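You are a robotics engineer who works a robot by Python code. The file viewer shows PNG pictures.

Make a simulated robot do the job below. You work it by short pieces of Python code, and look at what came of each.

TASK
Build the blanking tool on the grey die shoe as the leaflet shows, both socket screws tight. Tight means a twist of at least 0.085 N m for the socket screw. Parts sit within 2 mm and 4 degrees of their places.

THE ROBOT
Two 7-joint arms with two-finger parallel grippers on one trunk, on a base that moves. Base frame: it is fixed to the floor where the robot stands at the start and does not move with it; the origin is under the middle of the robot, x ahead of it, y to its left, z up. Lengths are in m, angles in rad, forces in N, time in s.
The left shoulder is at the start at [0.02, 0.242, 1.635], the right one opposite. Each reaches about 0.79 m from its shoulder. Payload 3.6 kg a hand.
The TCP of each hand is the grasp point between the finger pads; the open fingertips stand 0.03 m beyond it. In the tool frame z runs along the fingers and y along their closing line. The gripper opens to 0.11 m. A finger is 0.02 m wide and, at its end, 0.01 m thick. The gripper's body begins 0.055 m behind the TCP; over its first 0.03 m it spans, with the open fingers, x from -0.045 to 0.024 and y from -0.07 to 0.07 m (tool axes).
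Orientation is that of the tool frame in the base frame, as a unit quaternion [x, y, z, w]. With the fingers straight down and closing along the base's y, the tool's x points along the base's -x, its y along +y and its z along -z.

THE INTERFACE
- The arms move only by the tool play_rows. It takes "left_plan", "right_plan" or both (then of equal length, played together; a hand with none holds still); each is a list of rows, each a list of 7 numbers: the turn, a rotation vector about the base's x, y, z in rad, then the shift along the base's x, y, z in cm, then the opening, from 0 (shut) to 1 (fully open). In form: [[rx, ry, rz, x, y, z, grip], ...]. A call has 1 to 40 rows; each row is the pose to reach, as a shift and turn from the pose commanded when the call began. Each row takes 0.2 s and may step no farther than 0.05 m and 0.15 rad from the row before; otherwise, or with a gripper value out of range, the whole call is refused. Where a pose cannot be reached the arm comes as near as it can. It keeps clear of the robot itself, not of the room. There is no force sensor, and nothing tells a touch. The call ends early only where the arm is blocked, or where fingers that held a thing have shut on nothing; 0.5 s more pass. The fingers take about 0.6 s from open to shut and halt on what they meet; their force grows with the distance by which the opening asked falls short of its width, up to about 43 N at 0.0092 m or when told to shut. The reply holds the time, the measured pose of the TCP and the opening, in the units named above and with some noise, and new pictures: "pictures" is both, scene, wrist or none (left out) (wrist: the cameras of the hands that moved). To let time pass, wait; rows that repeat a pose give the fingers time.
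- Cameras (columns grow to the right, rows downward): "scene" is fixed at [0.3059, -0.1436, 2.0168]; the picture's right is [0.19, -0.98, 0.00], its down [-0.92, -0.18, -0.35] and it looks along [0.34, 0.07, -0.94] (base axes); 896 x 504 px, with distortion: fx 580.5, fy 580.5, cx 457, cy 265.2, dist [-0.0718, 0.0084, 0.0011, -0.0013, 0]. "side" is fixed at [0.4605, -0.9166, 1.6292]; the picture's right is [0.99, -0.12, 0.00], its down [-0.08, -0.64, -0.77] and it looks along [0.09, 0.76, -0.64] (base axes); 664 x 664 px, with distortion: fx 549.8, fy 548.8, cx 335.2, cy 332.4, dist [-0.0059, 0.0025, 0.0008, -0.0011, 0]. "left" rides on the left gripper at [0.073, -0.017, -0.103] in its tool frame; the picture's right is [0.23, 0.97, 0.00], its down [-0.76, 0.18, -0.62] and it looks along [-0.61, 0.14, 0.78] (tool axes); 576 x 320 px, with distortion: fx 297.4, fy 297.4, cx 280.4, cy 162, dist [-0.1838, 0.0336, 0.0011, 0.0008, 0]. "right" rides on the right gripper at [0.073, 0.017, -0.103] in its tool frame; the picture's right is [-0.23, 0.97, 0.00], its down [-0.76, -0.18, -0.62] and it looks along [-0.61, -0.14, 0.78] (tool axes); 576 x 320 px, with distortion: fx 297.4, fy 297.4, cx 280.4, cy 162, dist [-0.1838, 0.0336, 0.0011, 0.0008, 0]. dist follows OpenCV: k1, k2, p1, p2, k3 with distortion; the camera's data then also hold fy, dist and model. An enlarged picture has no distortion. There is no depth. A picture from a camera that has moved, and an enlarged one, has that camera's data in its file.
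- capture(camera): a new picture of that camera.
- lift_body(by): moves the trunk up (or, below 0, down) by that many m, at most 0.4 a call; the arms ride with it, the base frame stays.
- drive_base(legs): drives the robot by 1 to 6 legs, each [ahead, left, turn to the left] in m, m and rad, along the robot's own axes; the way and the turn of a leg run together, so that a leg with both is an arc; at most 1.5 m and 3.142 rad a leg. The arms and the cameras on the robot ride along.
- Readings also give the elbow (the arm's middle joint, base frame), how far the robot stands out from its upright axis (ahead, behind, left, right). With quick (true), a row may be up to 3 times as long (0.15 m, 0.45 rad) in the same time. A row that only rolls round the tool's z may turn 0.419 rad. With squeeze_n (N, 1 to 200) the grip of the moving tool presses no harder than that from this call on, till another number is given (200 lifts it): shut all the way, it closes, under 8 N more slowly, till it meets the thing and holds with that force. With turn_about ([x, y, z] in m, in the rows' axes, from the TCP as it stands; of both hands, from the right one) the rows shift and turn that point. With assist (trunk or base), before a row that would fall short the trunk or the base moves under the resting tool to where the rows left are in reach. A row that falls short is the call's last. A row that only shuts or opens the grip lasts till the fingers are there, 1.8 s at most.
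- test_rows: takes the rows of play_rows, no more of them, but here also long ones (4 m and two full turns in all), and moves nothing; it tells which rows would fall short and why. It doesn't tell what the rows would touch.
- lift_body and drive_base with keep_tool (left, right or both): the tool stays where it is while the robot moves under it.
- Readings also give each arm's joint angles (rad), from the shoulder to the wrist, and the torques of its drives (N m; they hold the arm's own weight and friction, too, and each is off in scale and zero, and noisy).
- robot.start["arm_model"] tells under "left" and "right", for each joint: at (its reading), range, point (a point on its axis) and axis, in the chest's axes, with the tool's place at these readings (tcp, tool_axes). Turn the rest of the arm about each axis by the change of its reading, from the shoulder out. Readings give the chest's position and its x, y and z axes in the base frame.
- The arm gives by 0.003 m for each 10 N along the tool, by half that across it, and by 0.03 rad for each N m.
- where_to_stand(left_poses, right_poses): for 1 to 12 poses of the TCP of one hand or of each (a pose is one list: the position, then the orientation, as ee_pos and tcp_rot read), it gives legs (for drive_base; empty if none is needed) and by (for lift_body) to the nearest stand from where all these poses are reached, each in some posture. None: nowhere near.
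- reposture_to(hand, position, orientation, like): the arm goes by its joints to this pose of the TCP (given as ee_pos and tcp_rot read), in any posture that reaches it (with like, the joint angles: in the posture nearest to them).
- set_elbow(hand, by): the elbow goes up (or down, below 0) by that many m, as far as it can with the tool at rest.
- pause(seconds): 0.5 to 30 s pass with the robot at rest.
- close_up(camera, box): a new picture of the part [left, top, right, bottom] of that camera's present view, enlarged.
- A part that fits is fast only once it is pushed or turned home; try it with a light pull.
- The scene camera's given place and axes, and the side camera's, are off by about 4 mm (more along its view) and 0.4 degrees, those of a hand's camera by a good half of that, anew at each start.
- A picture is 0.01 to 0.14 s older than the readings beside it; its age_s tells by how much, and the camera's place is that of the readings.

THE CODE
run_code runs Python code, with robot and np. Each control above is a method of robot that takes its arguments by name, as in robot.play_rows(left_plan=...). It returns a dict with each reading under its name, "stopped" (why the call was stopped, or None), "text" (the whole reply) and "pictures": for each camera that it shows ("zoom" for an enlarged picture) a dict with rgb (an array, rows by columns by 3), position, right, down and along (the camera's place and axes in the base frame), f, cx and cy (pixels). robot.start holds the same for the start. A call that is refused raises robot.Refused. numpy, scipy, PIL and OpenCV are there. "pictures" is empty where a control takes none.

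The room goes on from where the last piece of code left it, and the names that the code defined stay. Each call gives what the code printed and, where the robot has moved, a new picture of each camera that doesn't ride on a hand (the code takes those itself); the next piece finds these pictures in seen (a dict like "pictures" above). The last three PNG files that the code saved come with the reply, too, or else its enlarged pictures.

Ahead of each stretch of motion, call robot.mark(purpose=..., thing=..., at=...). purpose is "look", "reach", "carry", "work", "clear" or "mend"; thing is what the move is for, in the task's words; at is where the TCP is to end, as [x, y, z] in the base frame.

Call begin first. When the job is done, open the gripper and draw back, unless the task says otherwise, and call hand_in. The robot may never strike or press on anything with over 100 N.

Request:
begin()

```text
The code runs in /workdir/runs/start0.
time: 0.0
left_ee_pos: [0.3369, 0.0828, 1.1281]
left_tcp_rot: [0.0, 1.0, 0.0, 0.0]
left_opening: 0.1099
left_joint angles: [0.096, -0.066, -0.436, 1.52, 0.644, -2.004, 1.103]
left_joint torques: [8.38, -4.75, -0.23, 4.93, 0.09, -0.06, -0.13]
left_elbow: [0.0741, 0.2092, 1.3296]
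right_ee_pos: [0.2363, -0.5245, 1.1662]
right_tcp_rot: [0.0, 1.0, -0.001, -0.001]
right_opening: 0.11
right_joint angles: [-0.414, 0.81, 0.23, 1.642, 1.346, -1.648, 0.387]
right_joint torques: [3.09, 7.74, 6.6, 2.05, -0.12, 0.0, -0.05]
right_elbow: [-0.0387, -0.4714, 1.4327]
trunk travel left (down, up): [-0.748, 0.015]
robot x, y, heading: [0.0007, 0.004, -0.001]
stands out: [0.395, 0.272, 0.298, 0.595]
chest position: [0.0003, -0.0005, 1.6346]
chest axes: [[1.0, 0.0, 0.0002], [0.0, 1.0, 0.0002], [-0.0002, -0.0002, 1.0]]
at 0 s; pictures: scene, side
```

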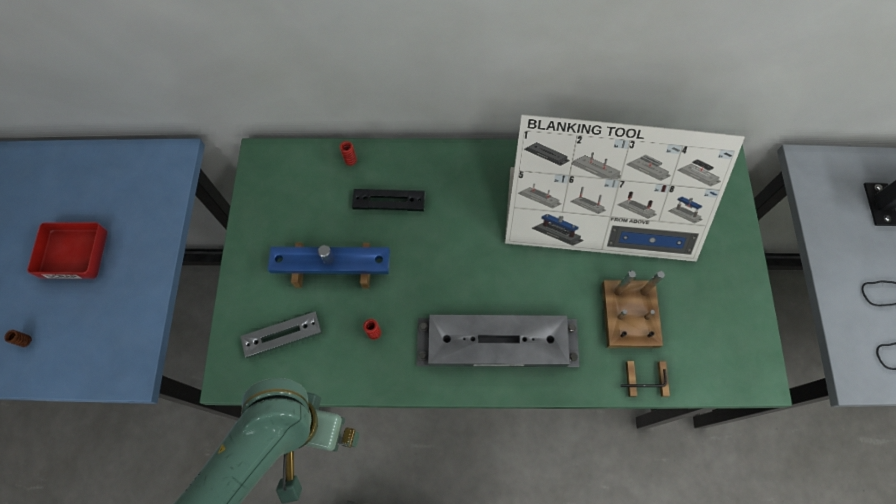

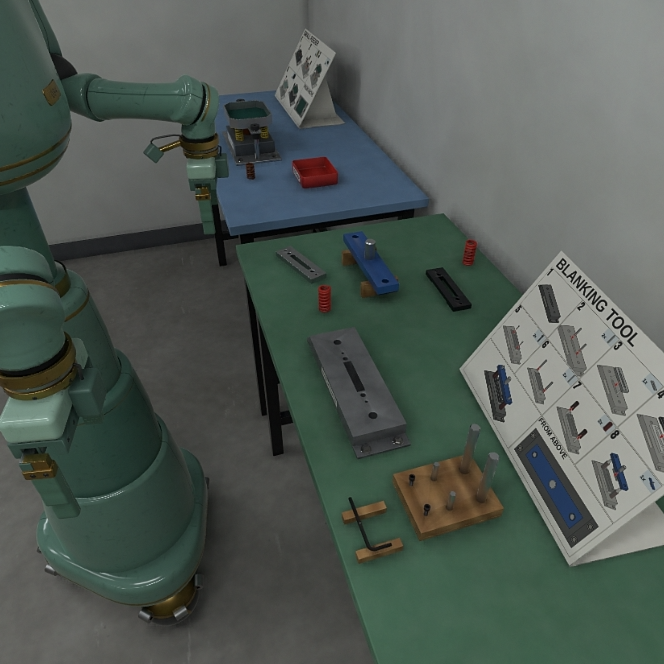

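```python
from PIL import Image
import cv2
def save(p,name,s=1):
    im=Image.fromarray(p['rgb'])
    if s!=1: im=im.resize((int(im.width*s),int(im.height*s)),Image.LANCZOS)
    im.save(name)
print(robot.start.keys())
print(robot.start['arm_model'])
r=robot.close_up(camera='scene',box=[500,105,750,265]); p=r['pictures']['zoom']; print({k:(v if k!='rgb' else v.shape) for k,v in p.items()}); print(r['text']); save(p,'a.png')
r=robot.close_up(camera='scene',box=[510,125,630,215]); p=r['pictures']['zoom'];save(p,'b.png')
r=robot.close_up(camera='scene',box=[615,135,740,225]); p=r['pictures']['zoom'];save(p,'c.png')
```

```text
dict_keys(['stopped', 'text', 'time', 'left_ee_pos', 'left_tcp_rot', 'left_opening', 'left_joint angles', 'left_joint torques', 'left_elbow', 'right_ee_pos', 'right_tcp_rot', 'right_opening', 'right_joint angles', 'right_joint torques', 'right_elbow', 'trunk travel left (down, up)', 'robot x, y, heading', 'stands out', 'chest position', 'chest axes', 'pictures', 'arm_model'])
{'left': {'at': [0.09599, -0.06685, -0.43668, 1.51948, 0.64403, -2.00346, 1.10357], 'range': [[-1.15192, 2.96706], [-0.40143, 2.56563], [-2.56563, 2.56563], [0.03491, 2.51327], [-2.86234, 2.86234], [-2.86234, 2.86234], [-3.00197, 3.00197]], 'point': [[0.0197, 0.174, 0.0002], [0.0197, 0.242, 0.0002], [0.0287, 0.2358, -0.0928], [0.0758, 0.2088, -0.3063], [0.1605, 0.1683, -0.3295], [0.3373, 0.0851, -0.3169], [0.3373, 0.0851, -0.3719]], 'axis': [[0.0, -1.0, 0.0002], [0.9954, 0.0, 0.096], [-0.0958, 0.0671, 0.9931], [-0.4268, -0.9041, 0.0199], [-0.903, 0.4249, -0.064], [-0.7729, -0.39, 0.5004], [0.0003, 0.0002, 1.0]], 'slides': [False, False, False, False, False, False, False], 'tcp': [0.3373, 0.0851, -0.5069], 'tool_axes': [[-1.0, 0.0, 0.0003], [0.0, 1.0, -0.0002], [-0.0003, -0.0002,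 -1.0]]}, 'right': {'at': [-0.41312, 0.81053, 0.23073, 1.64218, 1.34565, -1.64707, 0.38799], 'range': [[-1.15192, 2.96706], [-0.40143, 2.56563], [-2.56563, 2.56563], [0.03491, 2.51327], [-2.86234, 2.86234], [-2.86234, 2.86234], [-3.00197, 3.00197]], 'point': [[0.0197, -0.1733, 0.0003], [0.0197, -0.2414, 0.0003], [-0.0062, -0.3092, -0.0588], [-0.0386, -0.4721, -0.2035], [0.0452, -0.5032, -0.2402], [0.2362, -0.5239, -0.278], [0.2362, -0.524, -0.333]], 'axis': [[0.0, -1.0, 0.0002], [-0.9159, 0.0001, 0.4013], [-0.2765, -0.7248, -0.631], [0.0737, -0.6707, 0.7381], [0.9754, -0.1055, -0.1933], [0.327, -0.8021, -0.4997], [-0.0004, -0.0008, -1.0]], 'slides': [False, False, False, False, False, False, False], 'tcp': [0.2362, -0.5241, -0.468], 'tool_axes': [[-1.0, 0.0006, 0.0004], [0.0006, 1.0, -0.0008], [-0.0004, -0.0008, -1.0]]}}
{'position': array([ 0.3059, -0.1436,  2.0168]), 'right': array([ 0.192 , -0.9814,  0.    ]), 'down': array([-0.9189, -0.1798, -0.3512]), 'along': array([ 0.3447,  0.0674, -0.9363]), 'f': 1784.2, 'cx': -81.0, 'cy': 506.1, 'age_s': 0.095, 'rgb': (506, 896, 3)}
3.07 times; it has an f, cx and cy of its own
at 0 s; pictures: a.png, b.png, c.png
```

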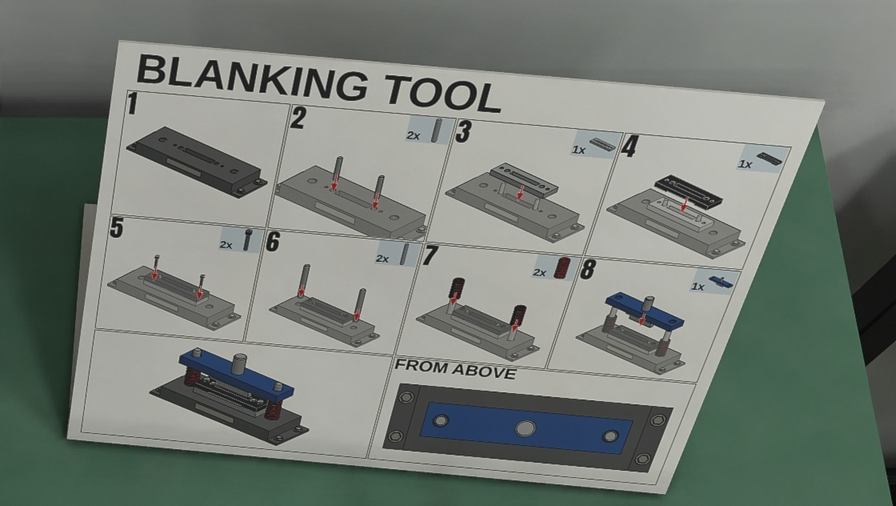

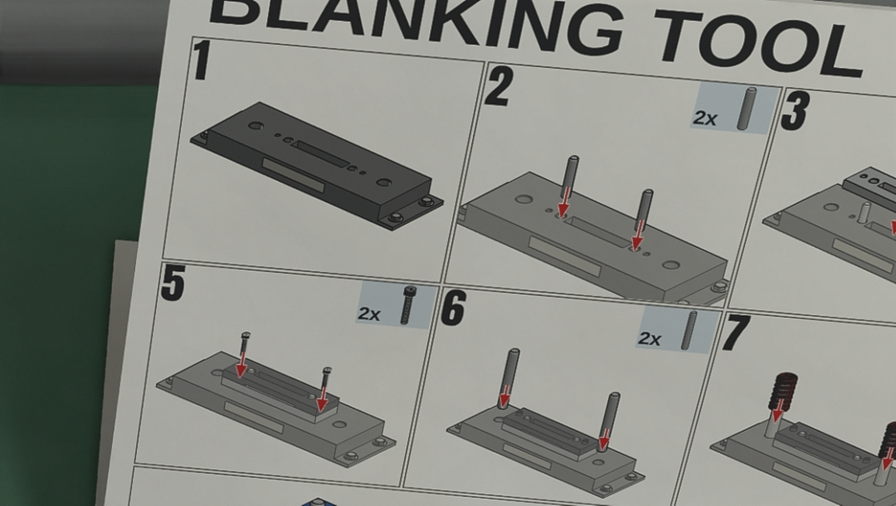

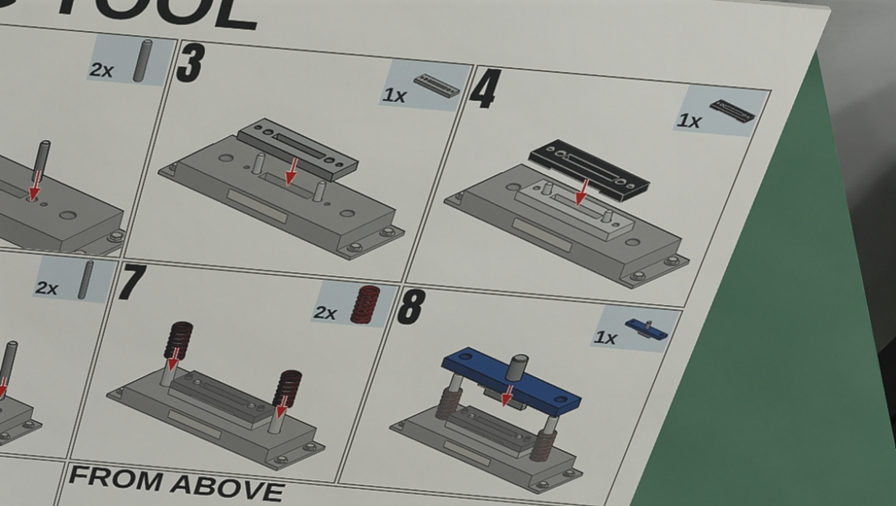

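```python
def cu(cam,box,name=None,s=1):
    r=robot.close_up(camera=cam,box=box); p=r['pictures']['zoom']
    if name: save(p,name,s)
    return p
p=cu('scene',[515,205,600,253],'a.png')
p=cu('scene',[405,295,595,385],'b.png')
p=cu('scene',[550,260,730,405],'c.png')
```

```text
at 0 s; pictures: a.png, b.png, c.png
```

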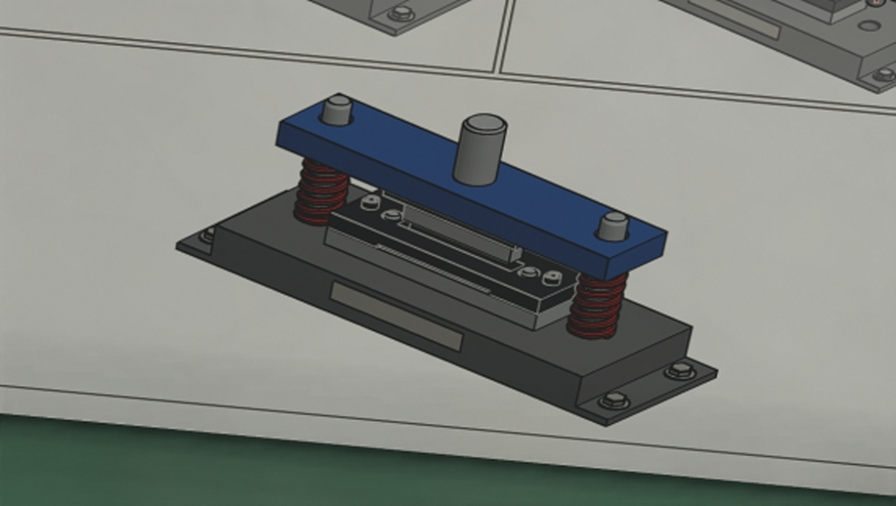

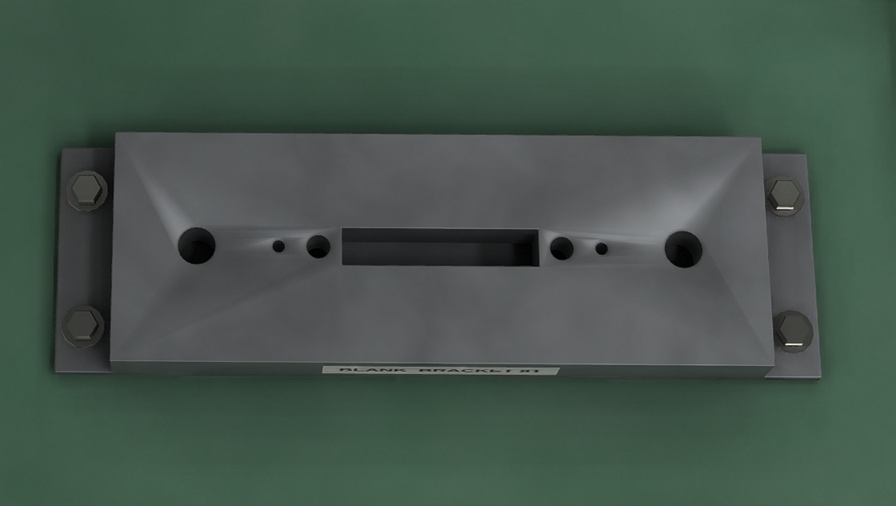

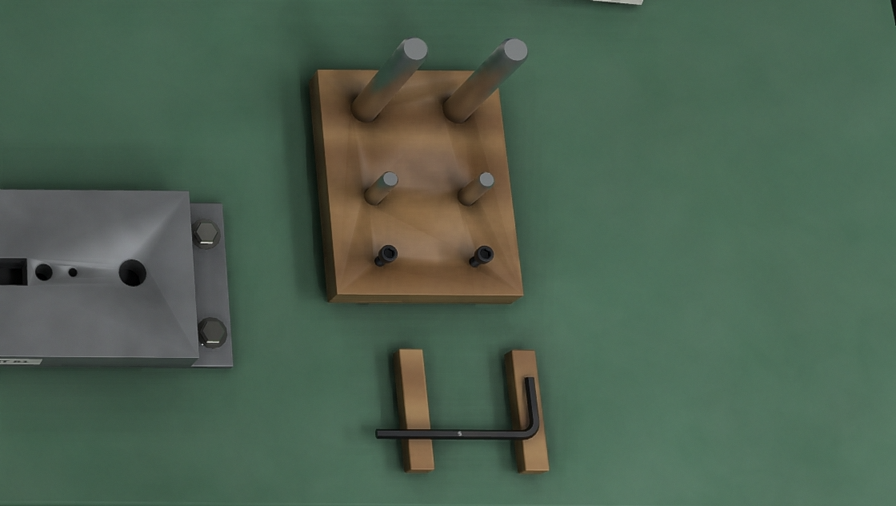

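```python
p=cu('side',[330,405,520,580],'a.png');print(p['rgb'].shape)
p=cu('side',[290,320,430,460],'b.png')
p=cu('side',[265,200,490,340],'c.png')
```

```text
(664, 664, 3)
at 0 s; pictures: a.png, b.png, c.png
```

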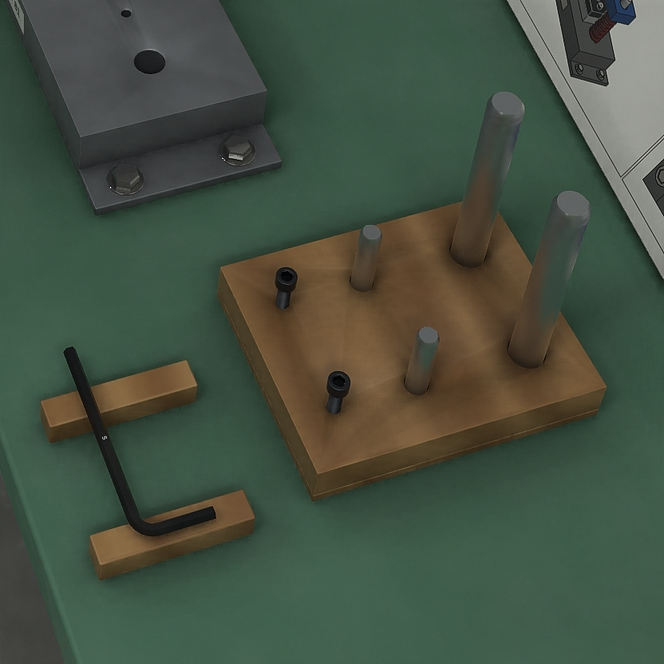

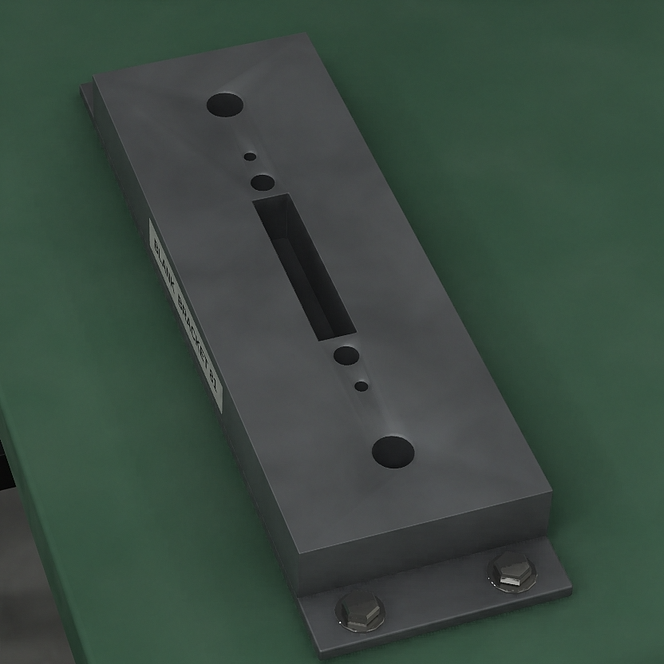

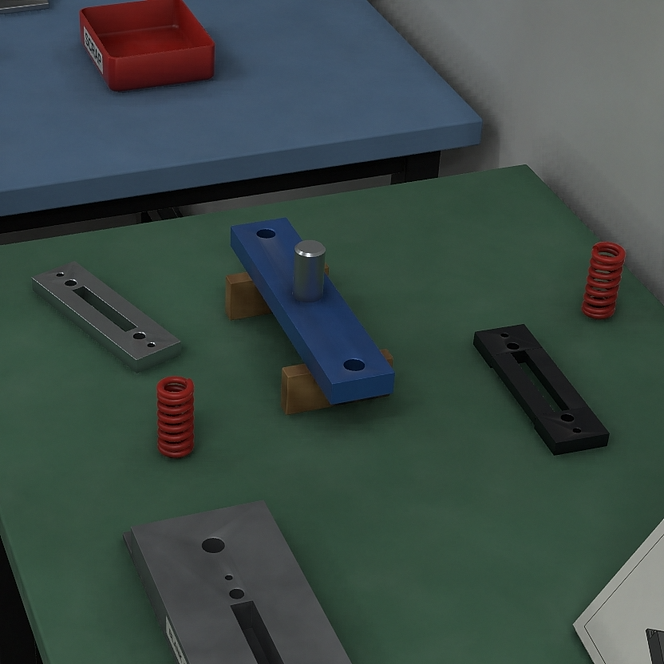

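```python
Z={}
def zoom(cam,cx,cy,name=None,k=6,s=1):
    W,H={'scene':(896,504),'side':(664,664),'left':(576,320),'right':(576,320)}[cam]
    w,h=W/k,H/k
    p=cu(cam,[cx-w/2,cy-h/2,cx+w/2,cy+h/2],name,s)
    return p
Z['s_rack']=zoom('scene',636,308,'a.png',s=1.5)
Z['s_key']=zoom('scene',645,372,'b.png',s=1.5)
Z['s_shoe']=zoom('scene',498,340,'c.png',k=5.5,s=1.5)
for k,p in Z.items(): print(k,p['f'],p['cx'],p['cy'],p['rgb'].shape)
```

```text
s_rack 3390.9 -611.3 -0.7 (506, 896, 3)
s_key 3365.1 -659.5 -375.3 (506, 896, 3)
s_shoe 3174.2 221.6 -158.3 (506, 896, 3)
at 0 s; pictures: a.png, b.png, c.png
```

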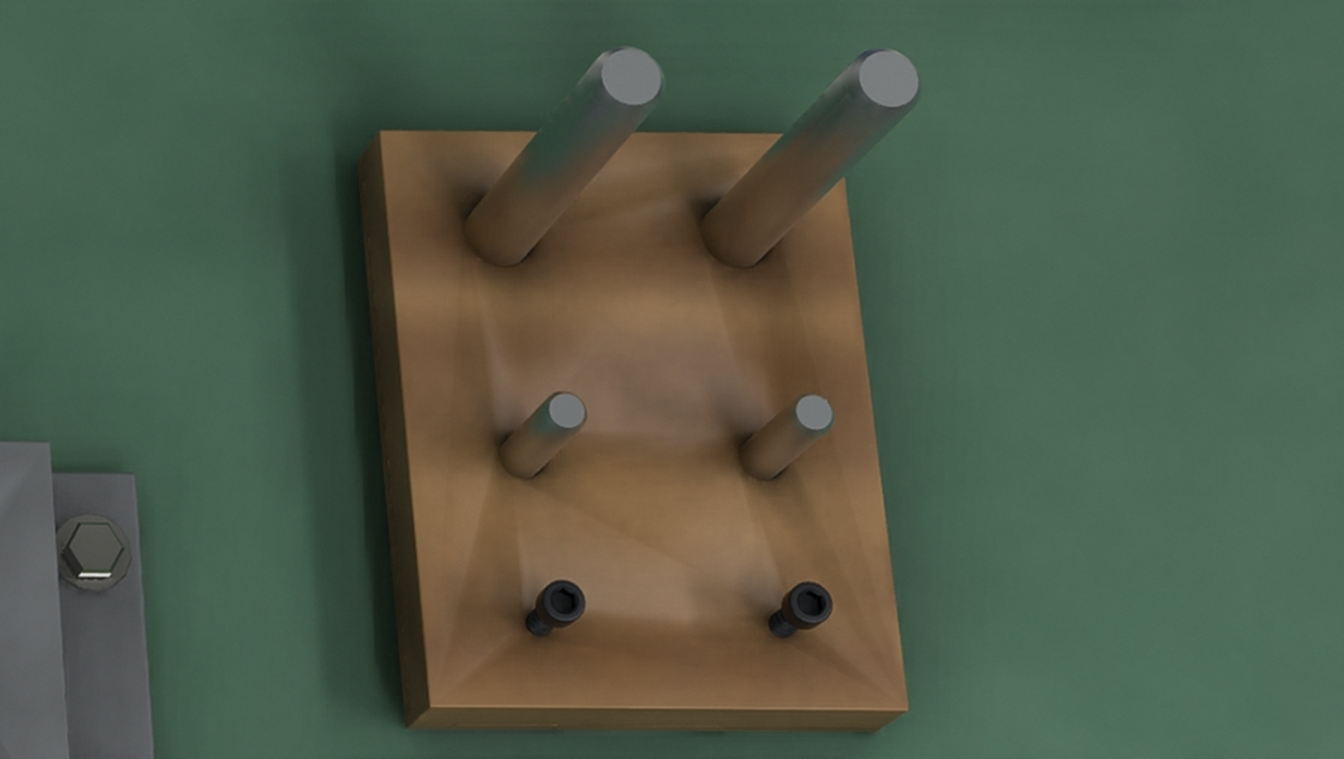

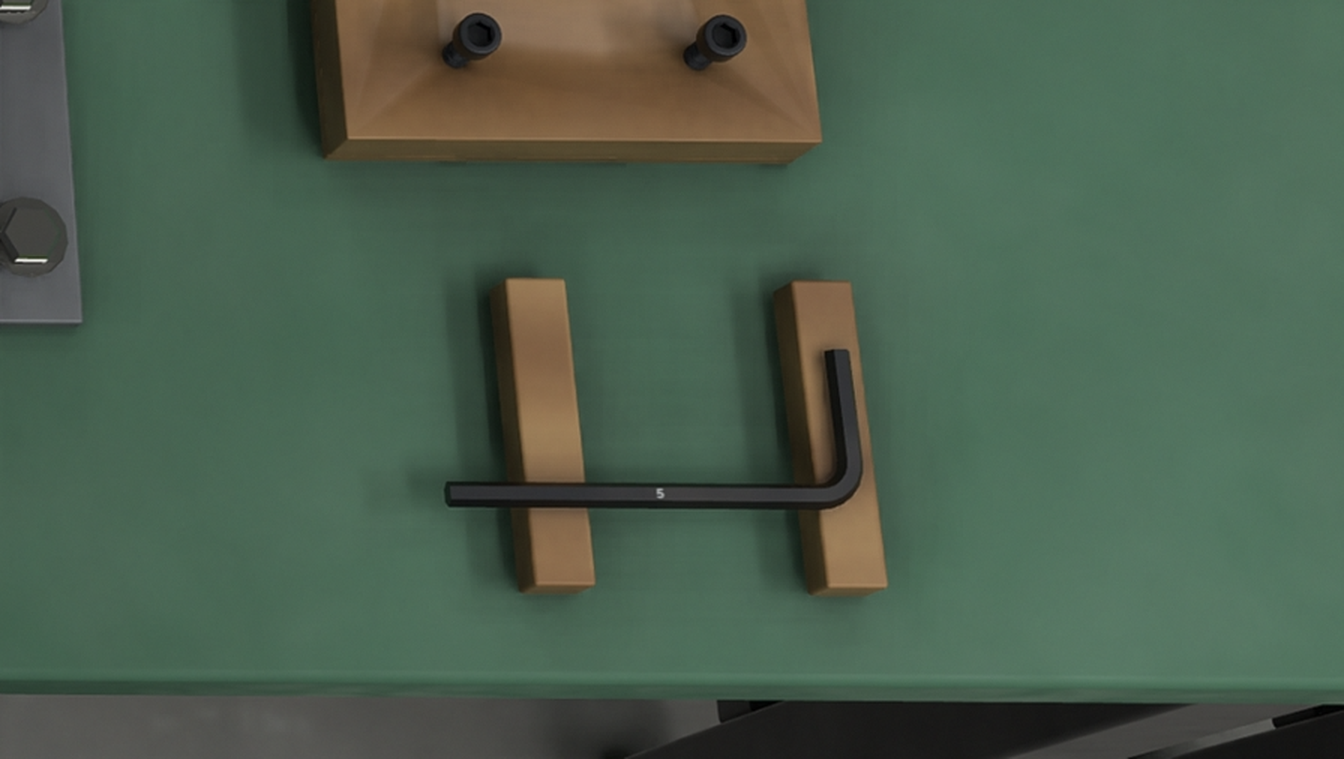

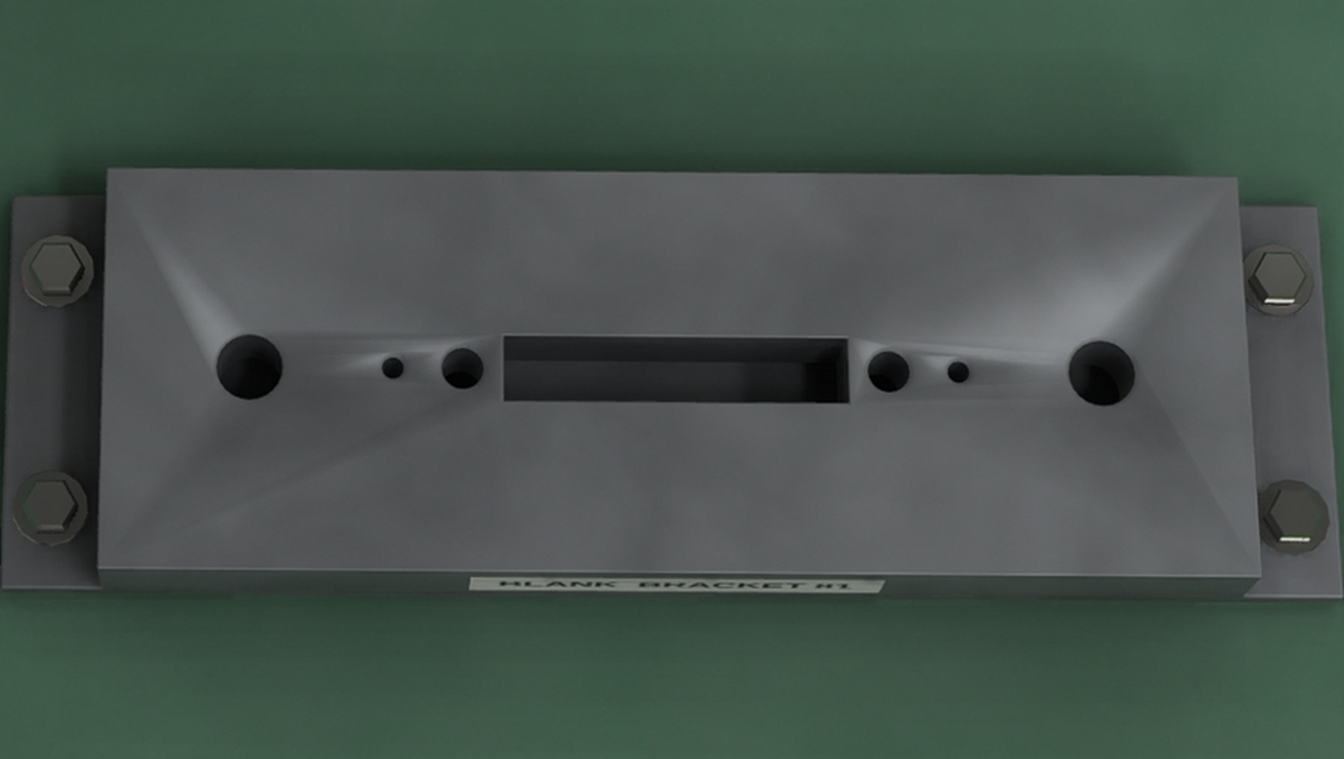

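```python
Z['d_rack']=zoom('side',450,480,'a.png',k=5.3,s=1.5)
Z['d_key']=zoom('side',380,525,'b.png',s=1.5)
Z['d_shoe']=zoom('side',359,392,'c.png',k=4.7,s=1.5)
for k,p in Z.items(): print(k,p['f'],p['cx'],p['cy'],p['rgb'].shape)
```

```text
s_rack 3390.9 -611.3 -0.7 (506, 896, 3)
s_key 3365.1 -659.5 -375.3 (506, 896, 3)
s_shoe 3174.2 221.6 -158.3 (506, 896, 3)
d_rack 2906.0 -276.0 -450.3 (664, 664, 3)
d_key 3288.5 63.2 -822.5 (664, 664, 3)
d_shoe 2579.4 220.2 51.8 (664, 664, 3)
at 0 s; pictures: a.png, b.png, c.png
```

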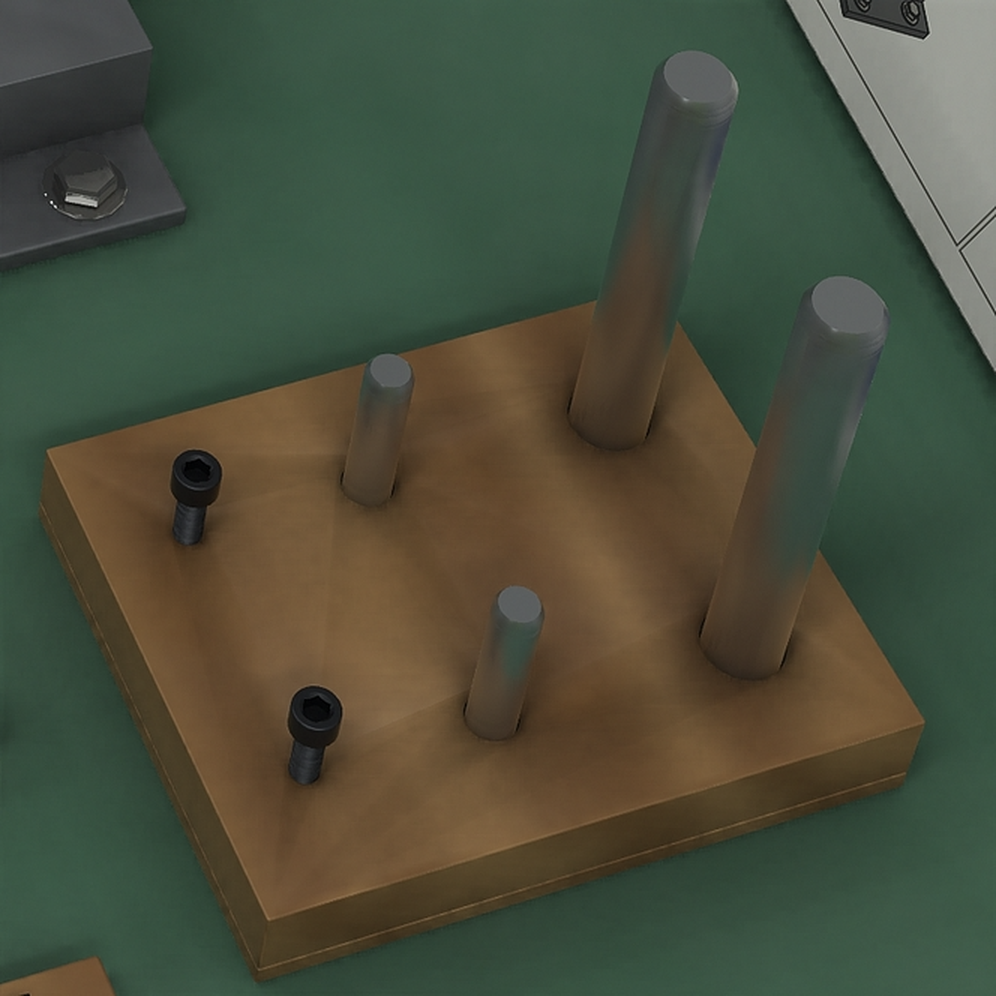

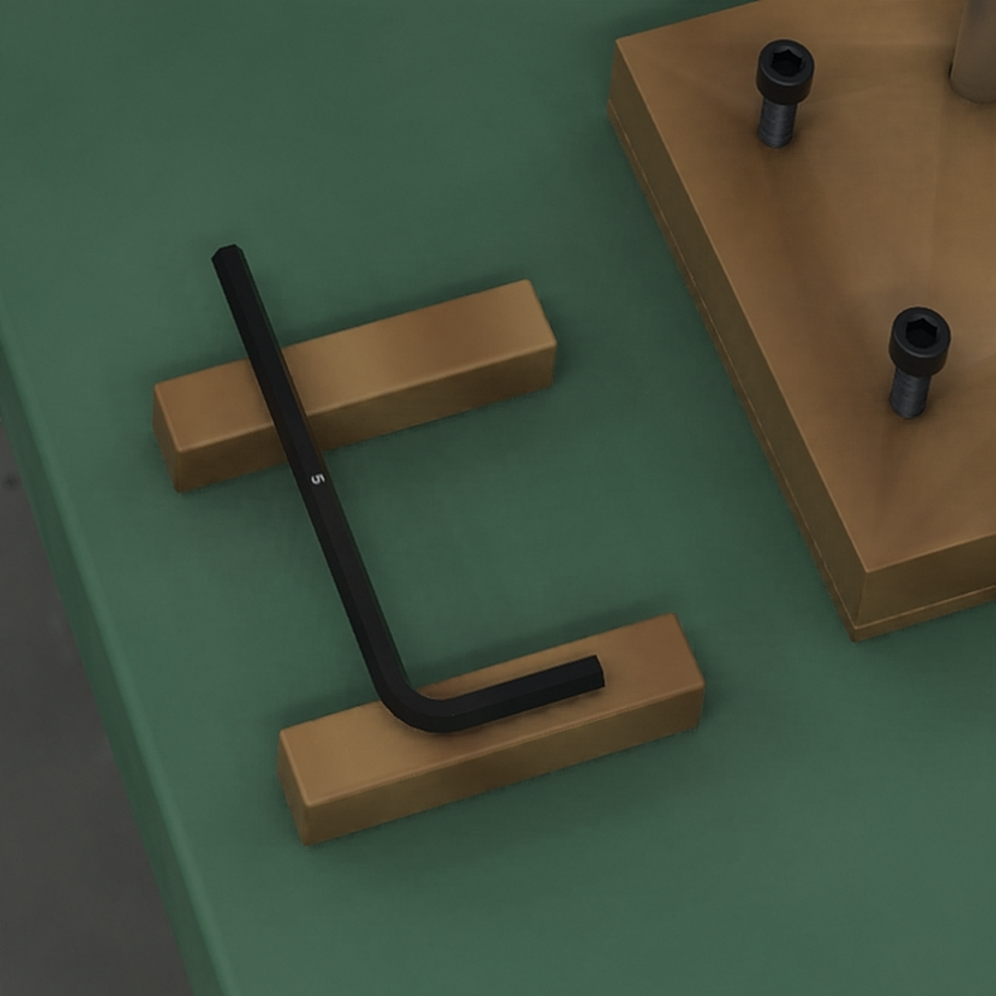

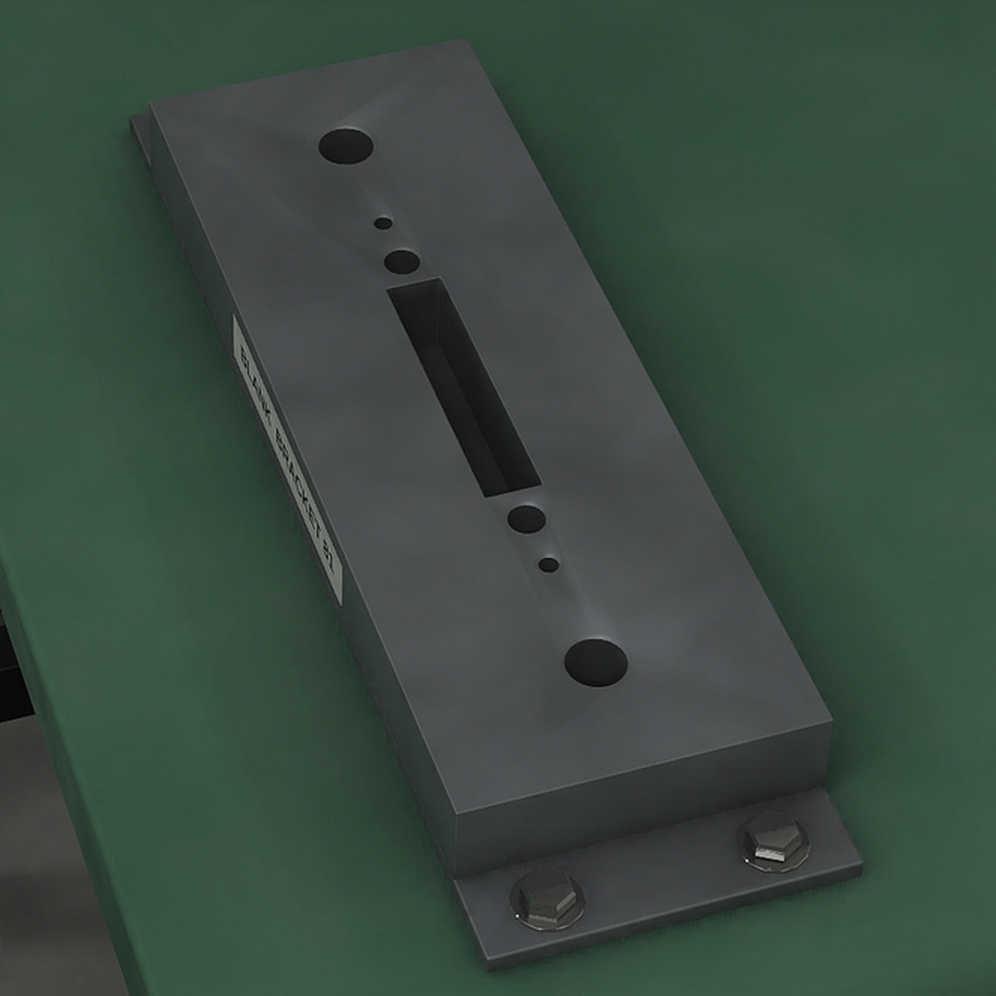

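```python
Z['s_die']=zoom('scene',311,333,'a.png',s=1.5)
Z['s_top']=zoom('scene',330,264,'b.png',s=1.5)
Z['s_str']=zoom('scene',382,176,'c.png',s=1.5)
```

```text
at 0 s; pictures: a.png, b.png, c.png
```

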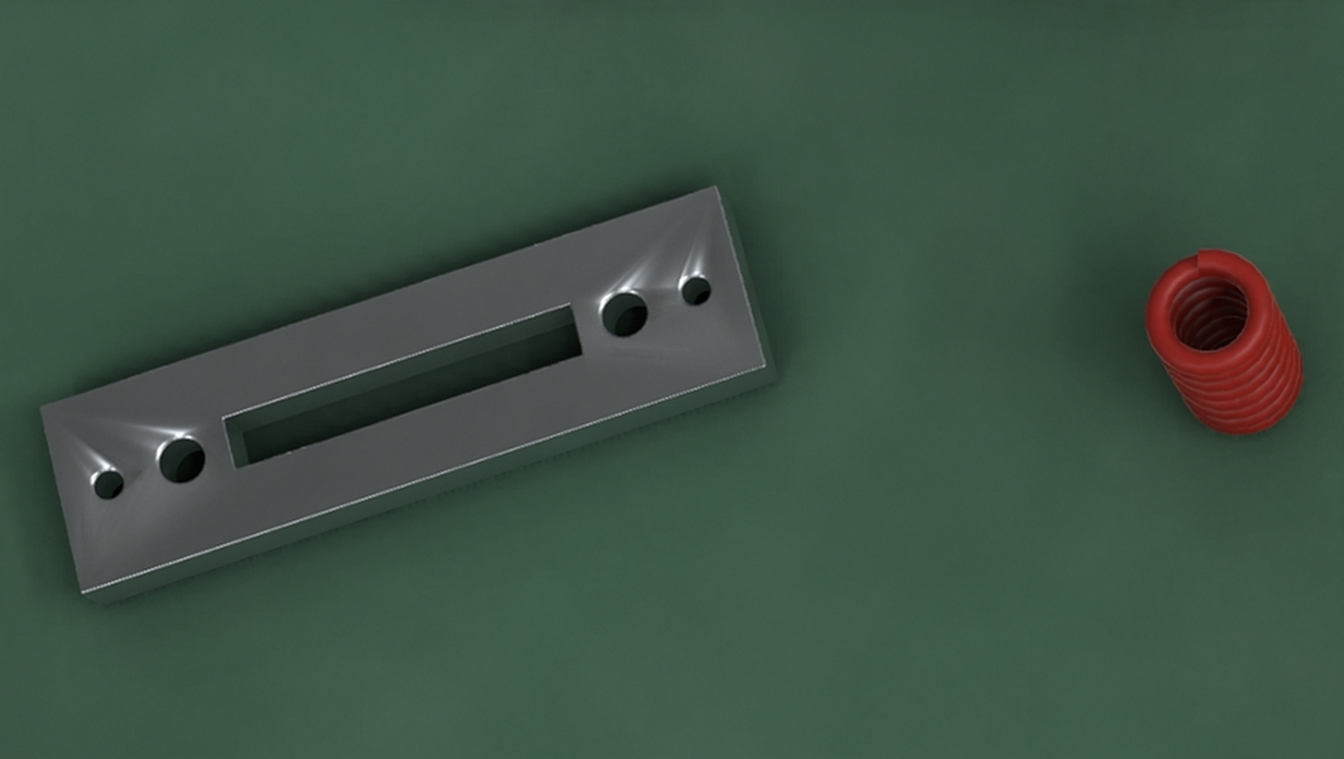

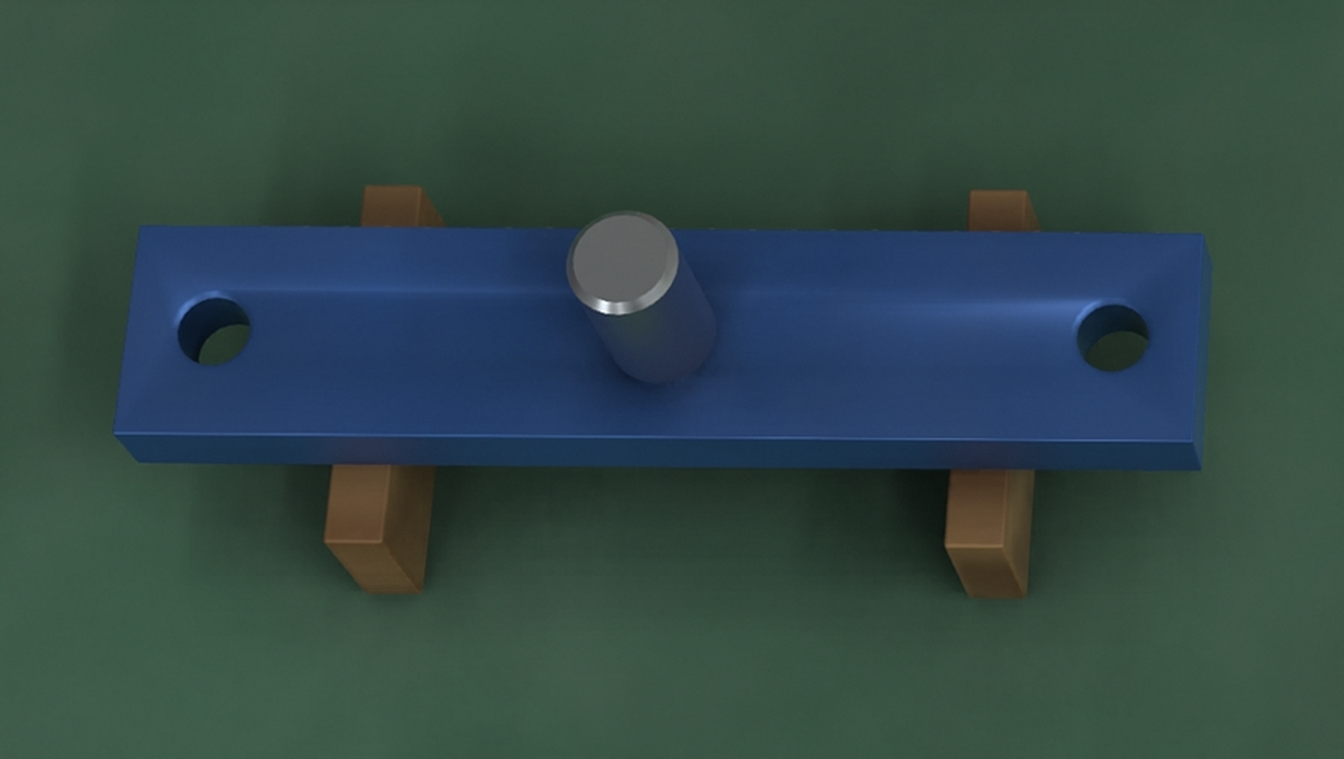

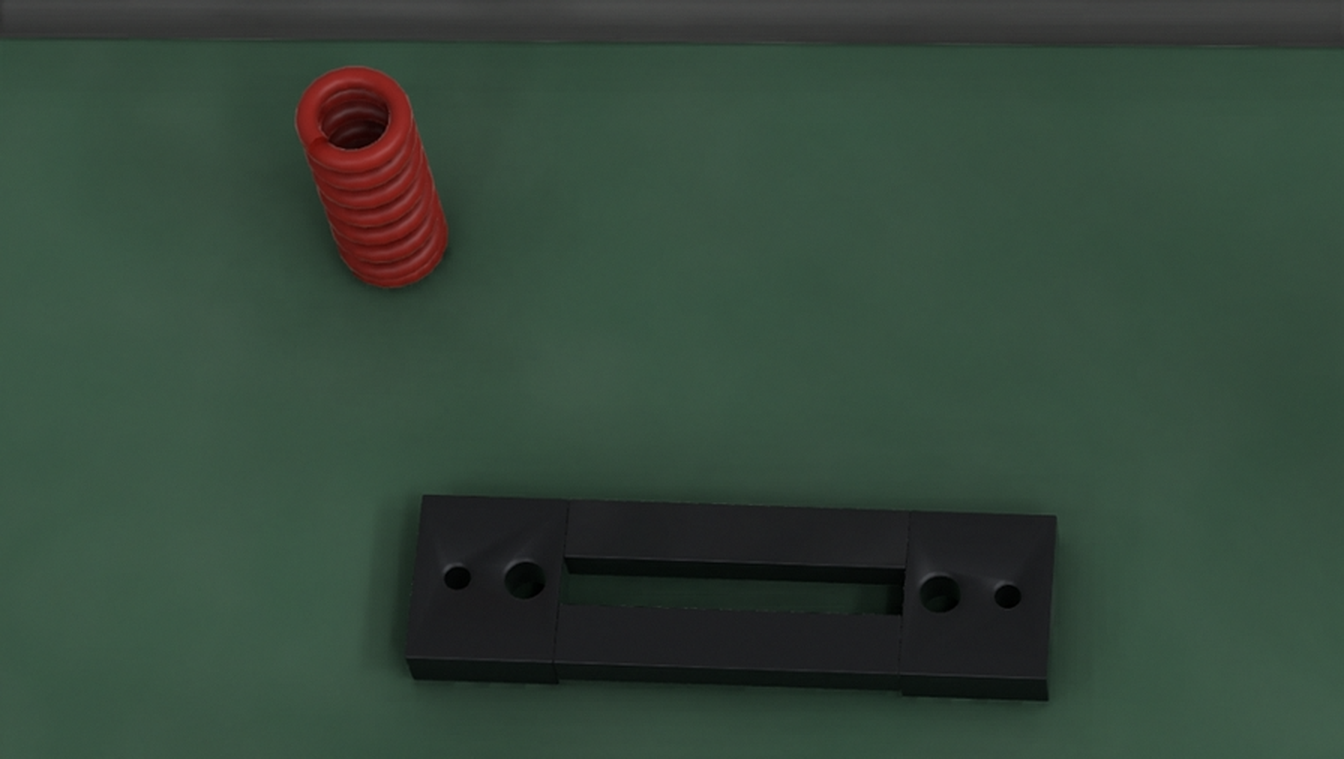

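```python
Z['d_die']=zoom('side',310,280,'a.png',s=1.5)
Z['d_top']=zoom('side',372,266,'b.png',s=1.5)
Z['d_str']=zoom('side',452,275,'c.png',s=1.5)
```

```text
at 0 s; pictures: a.png, b.png, c.png
```

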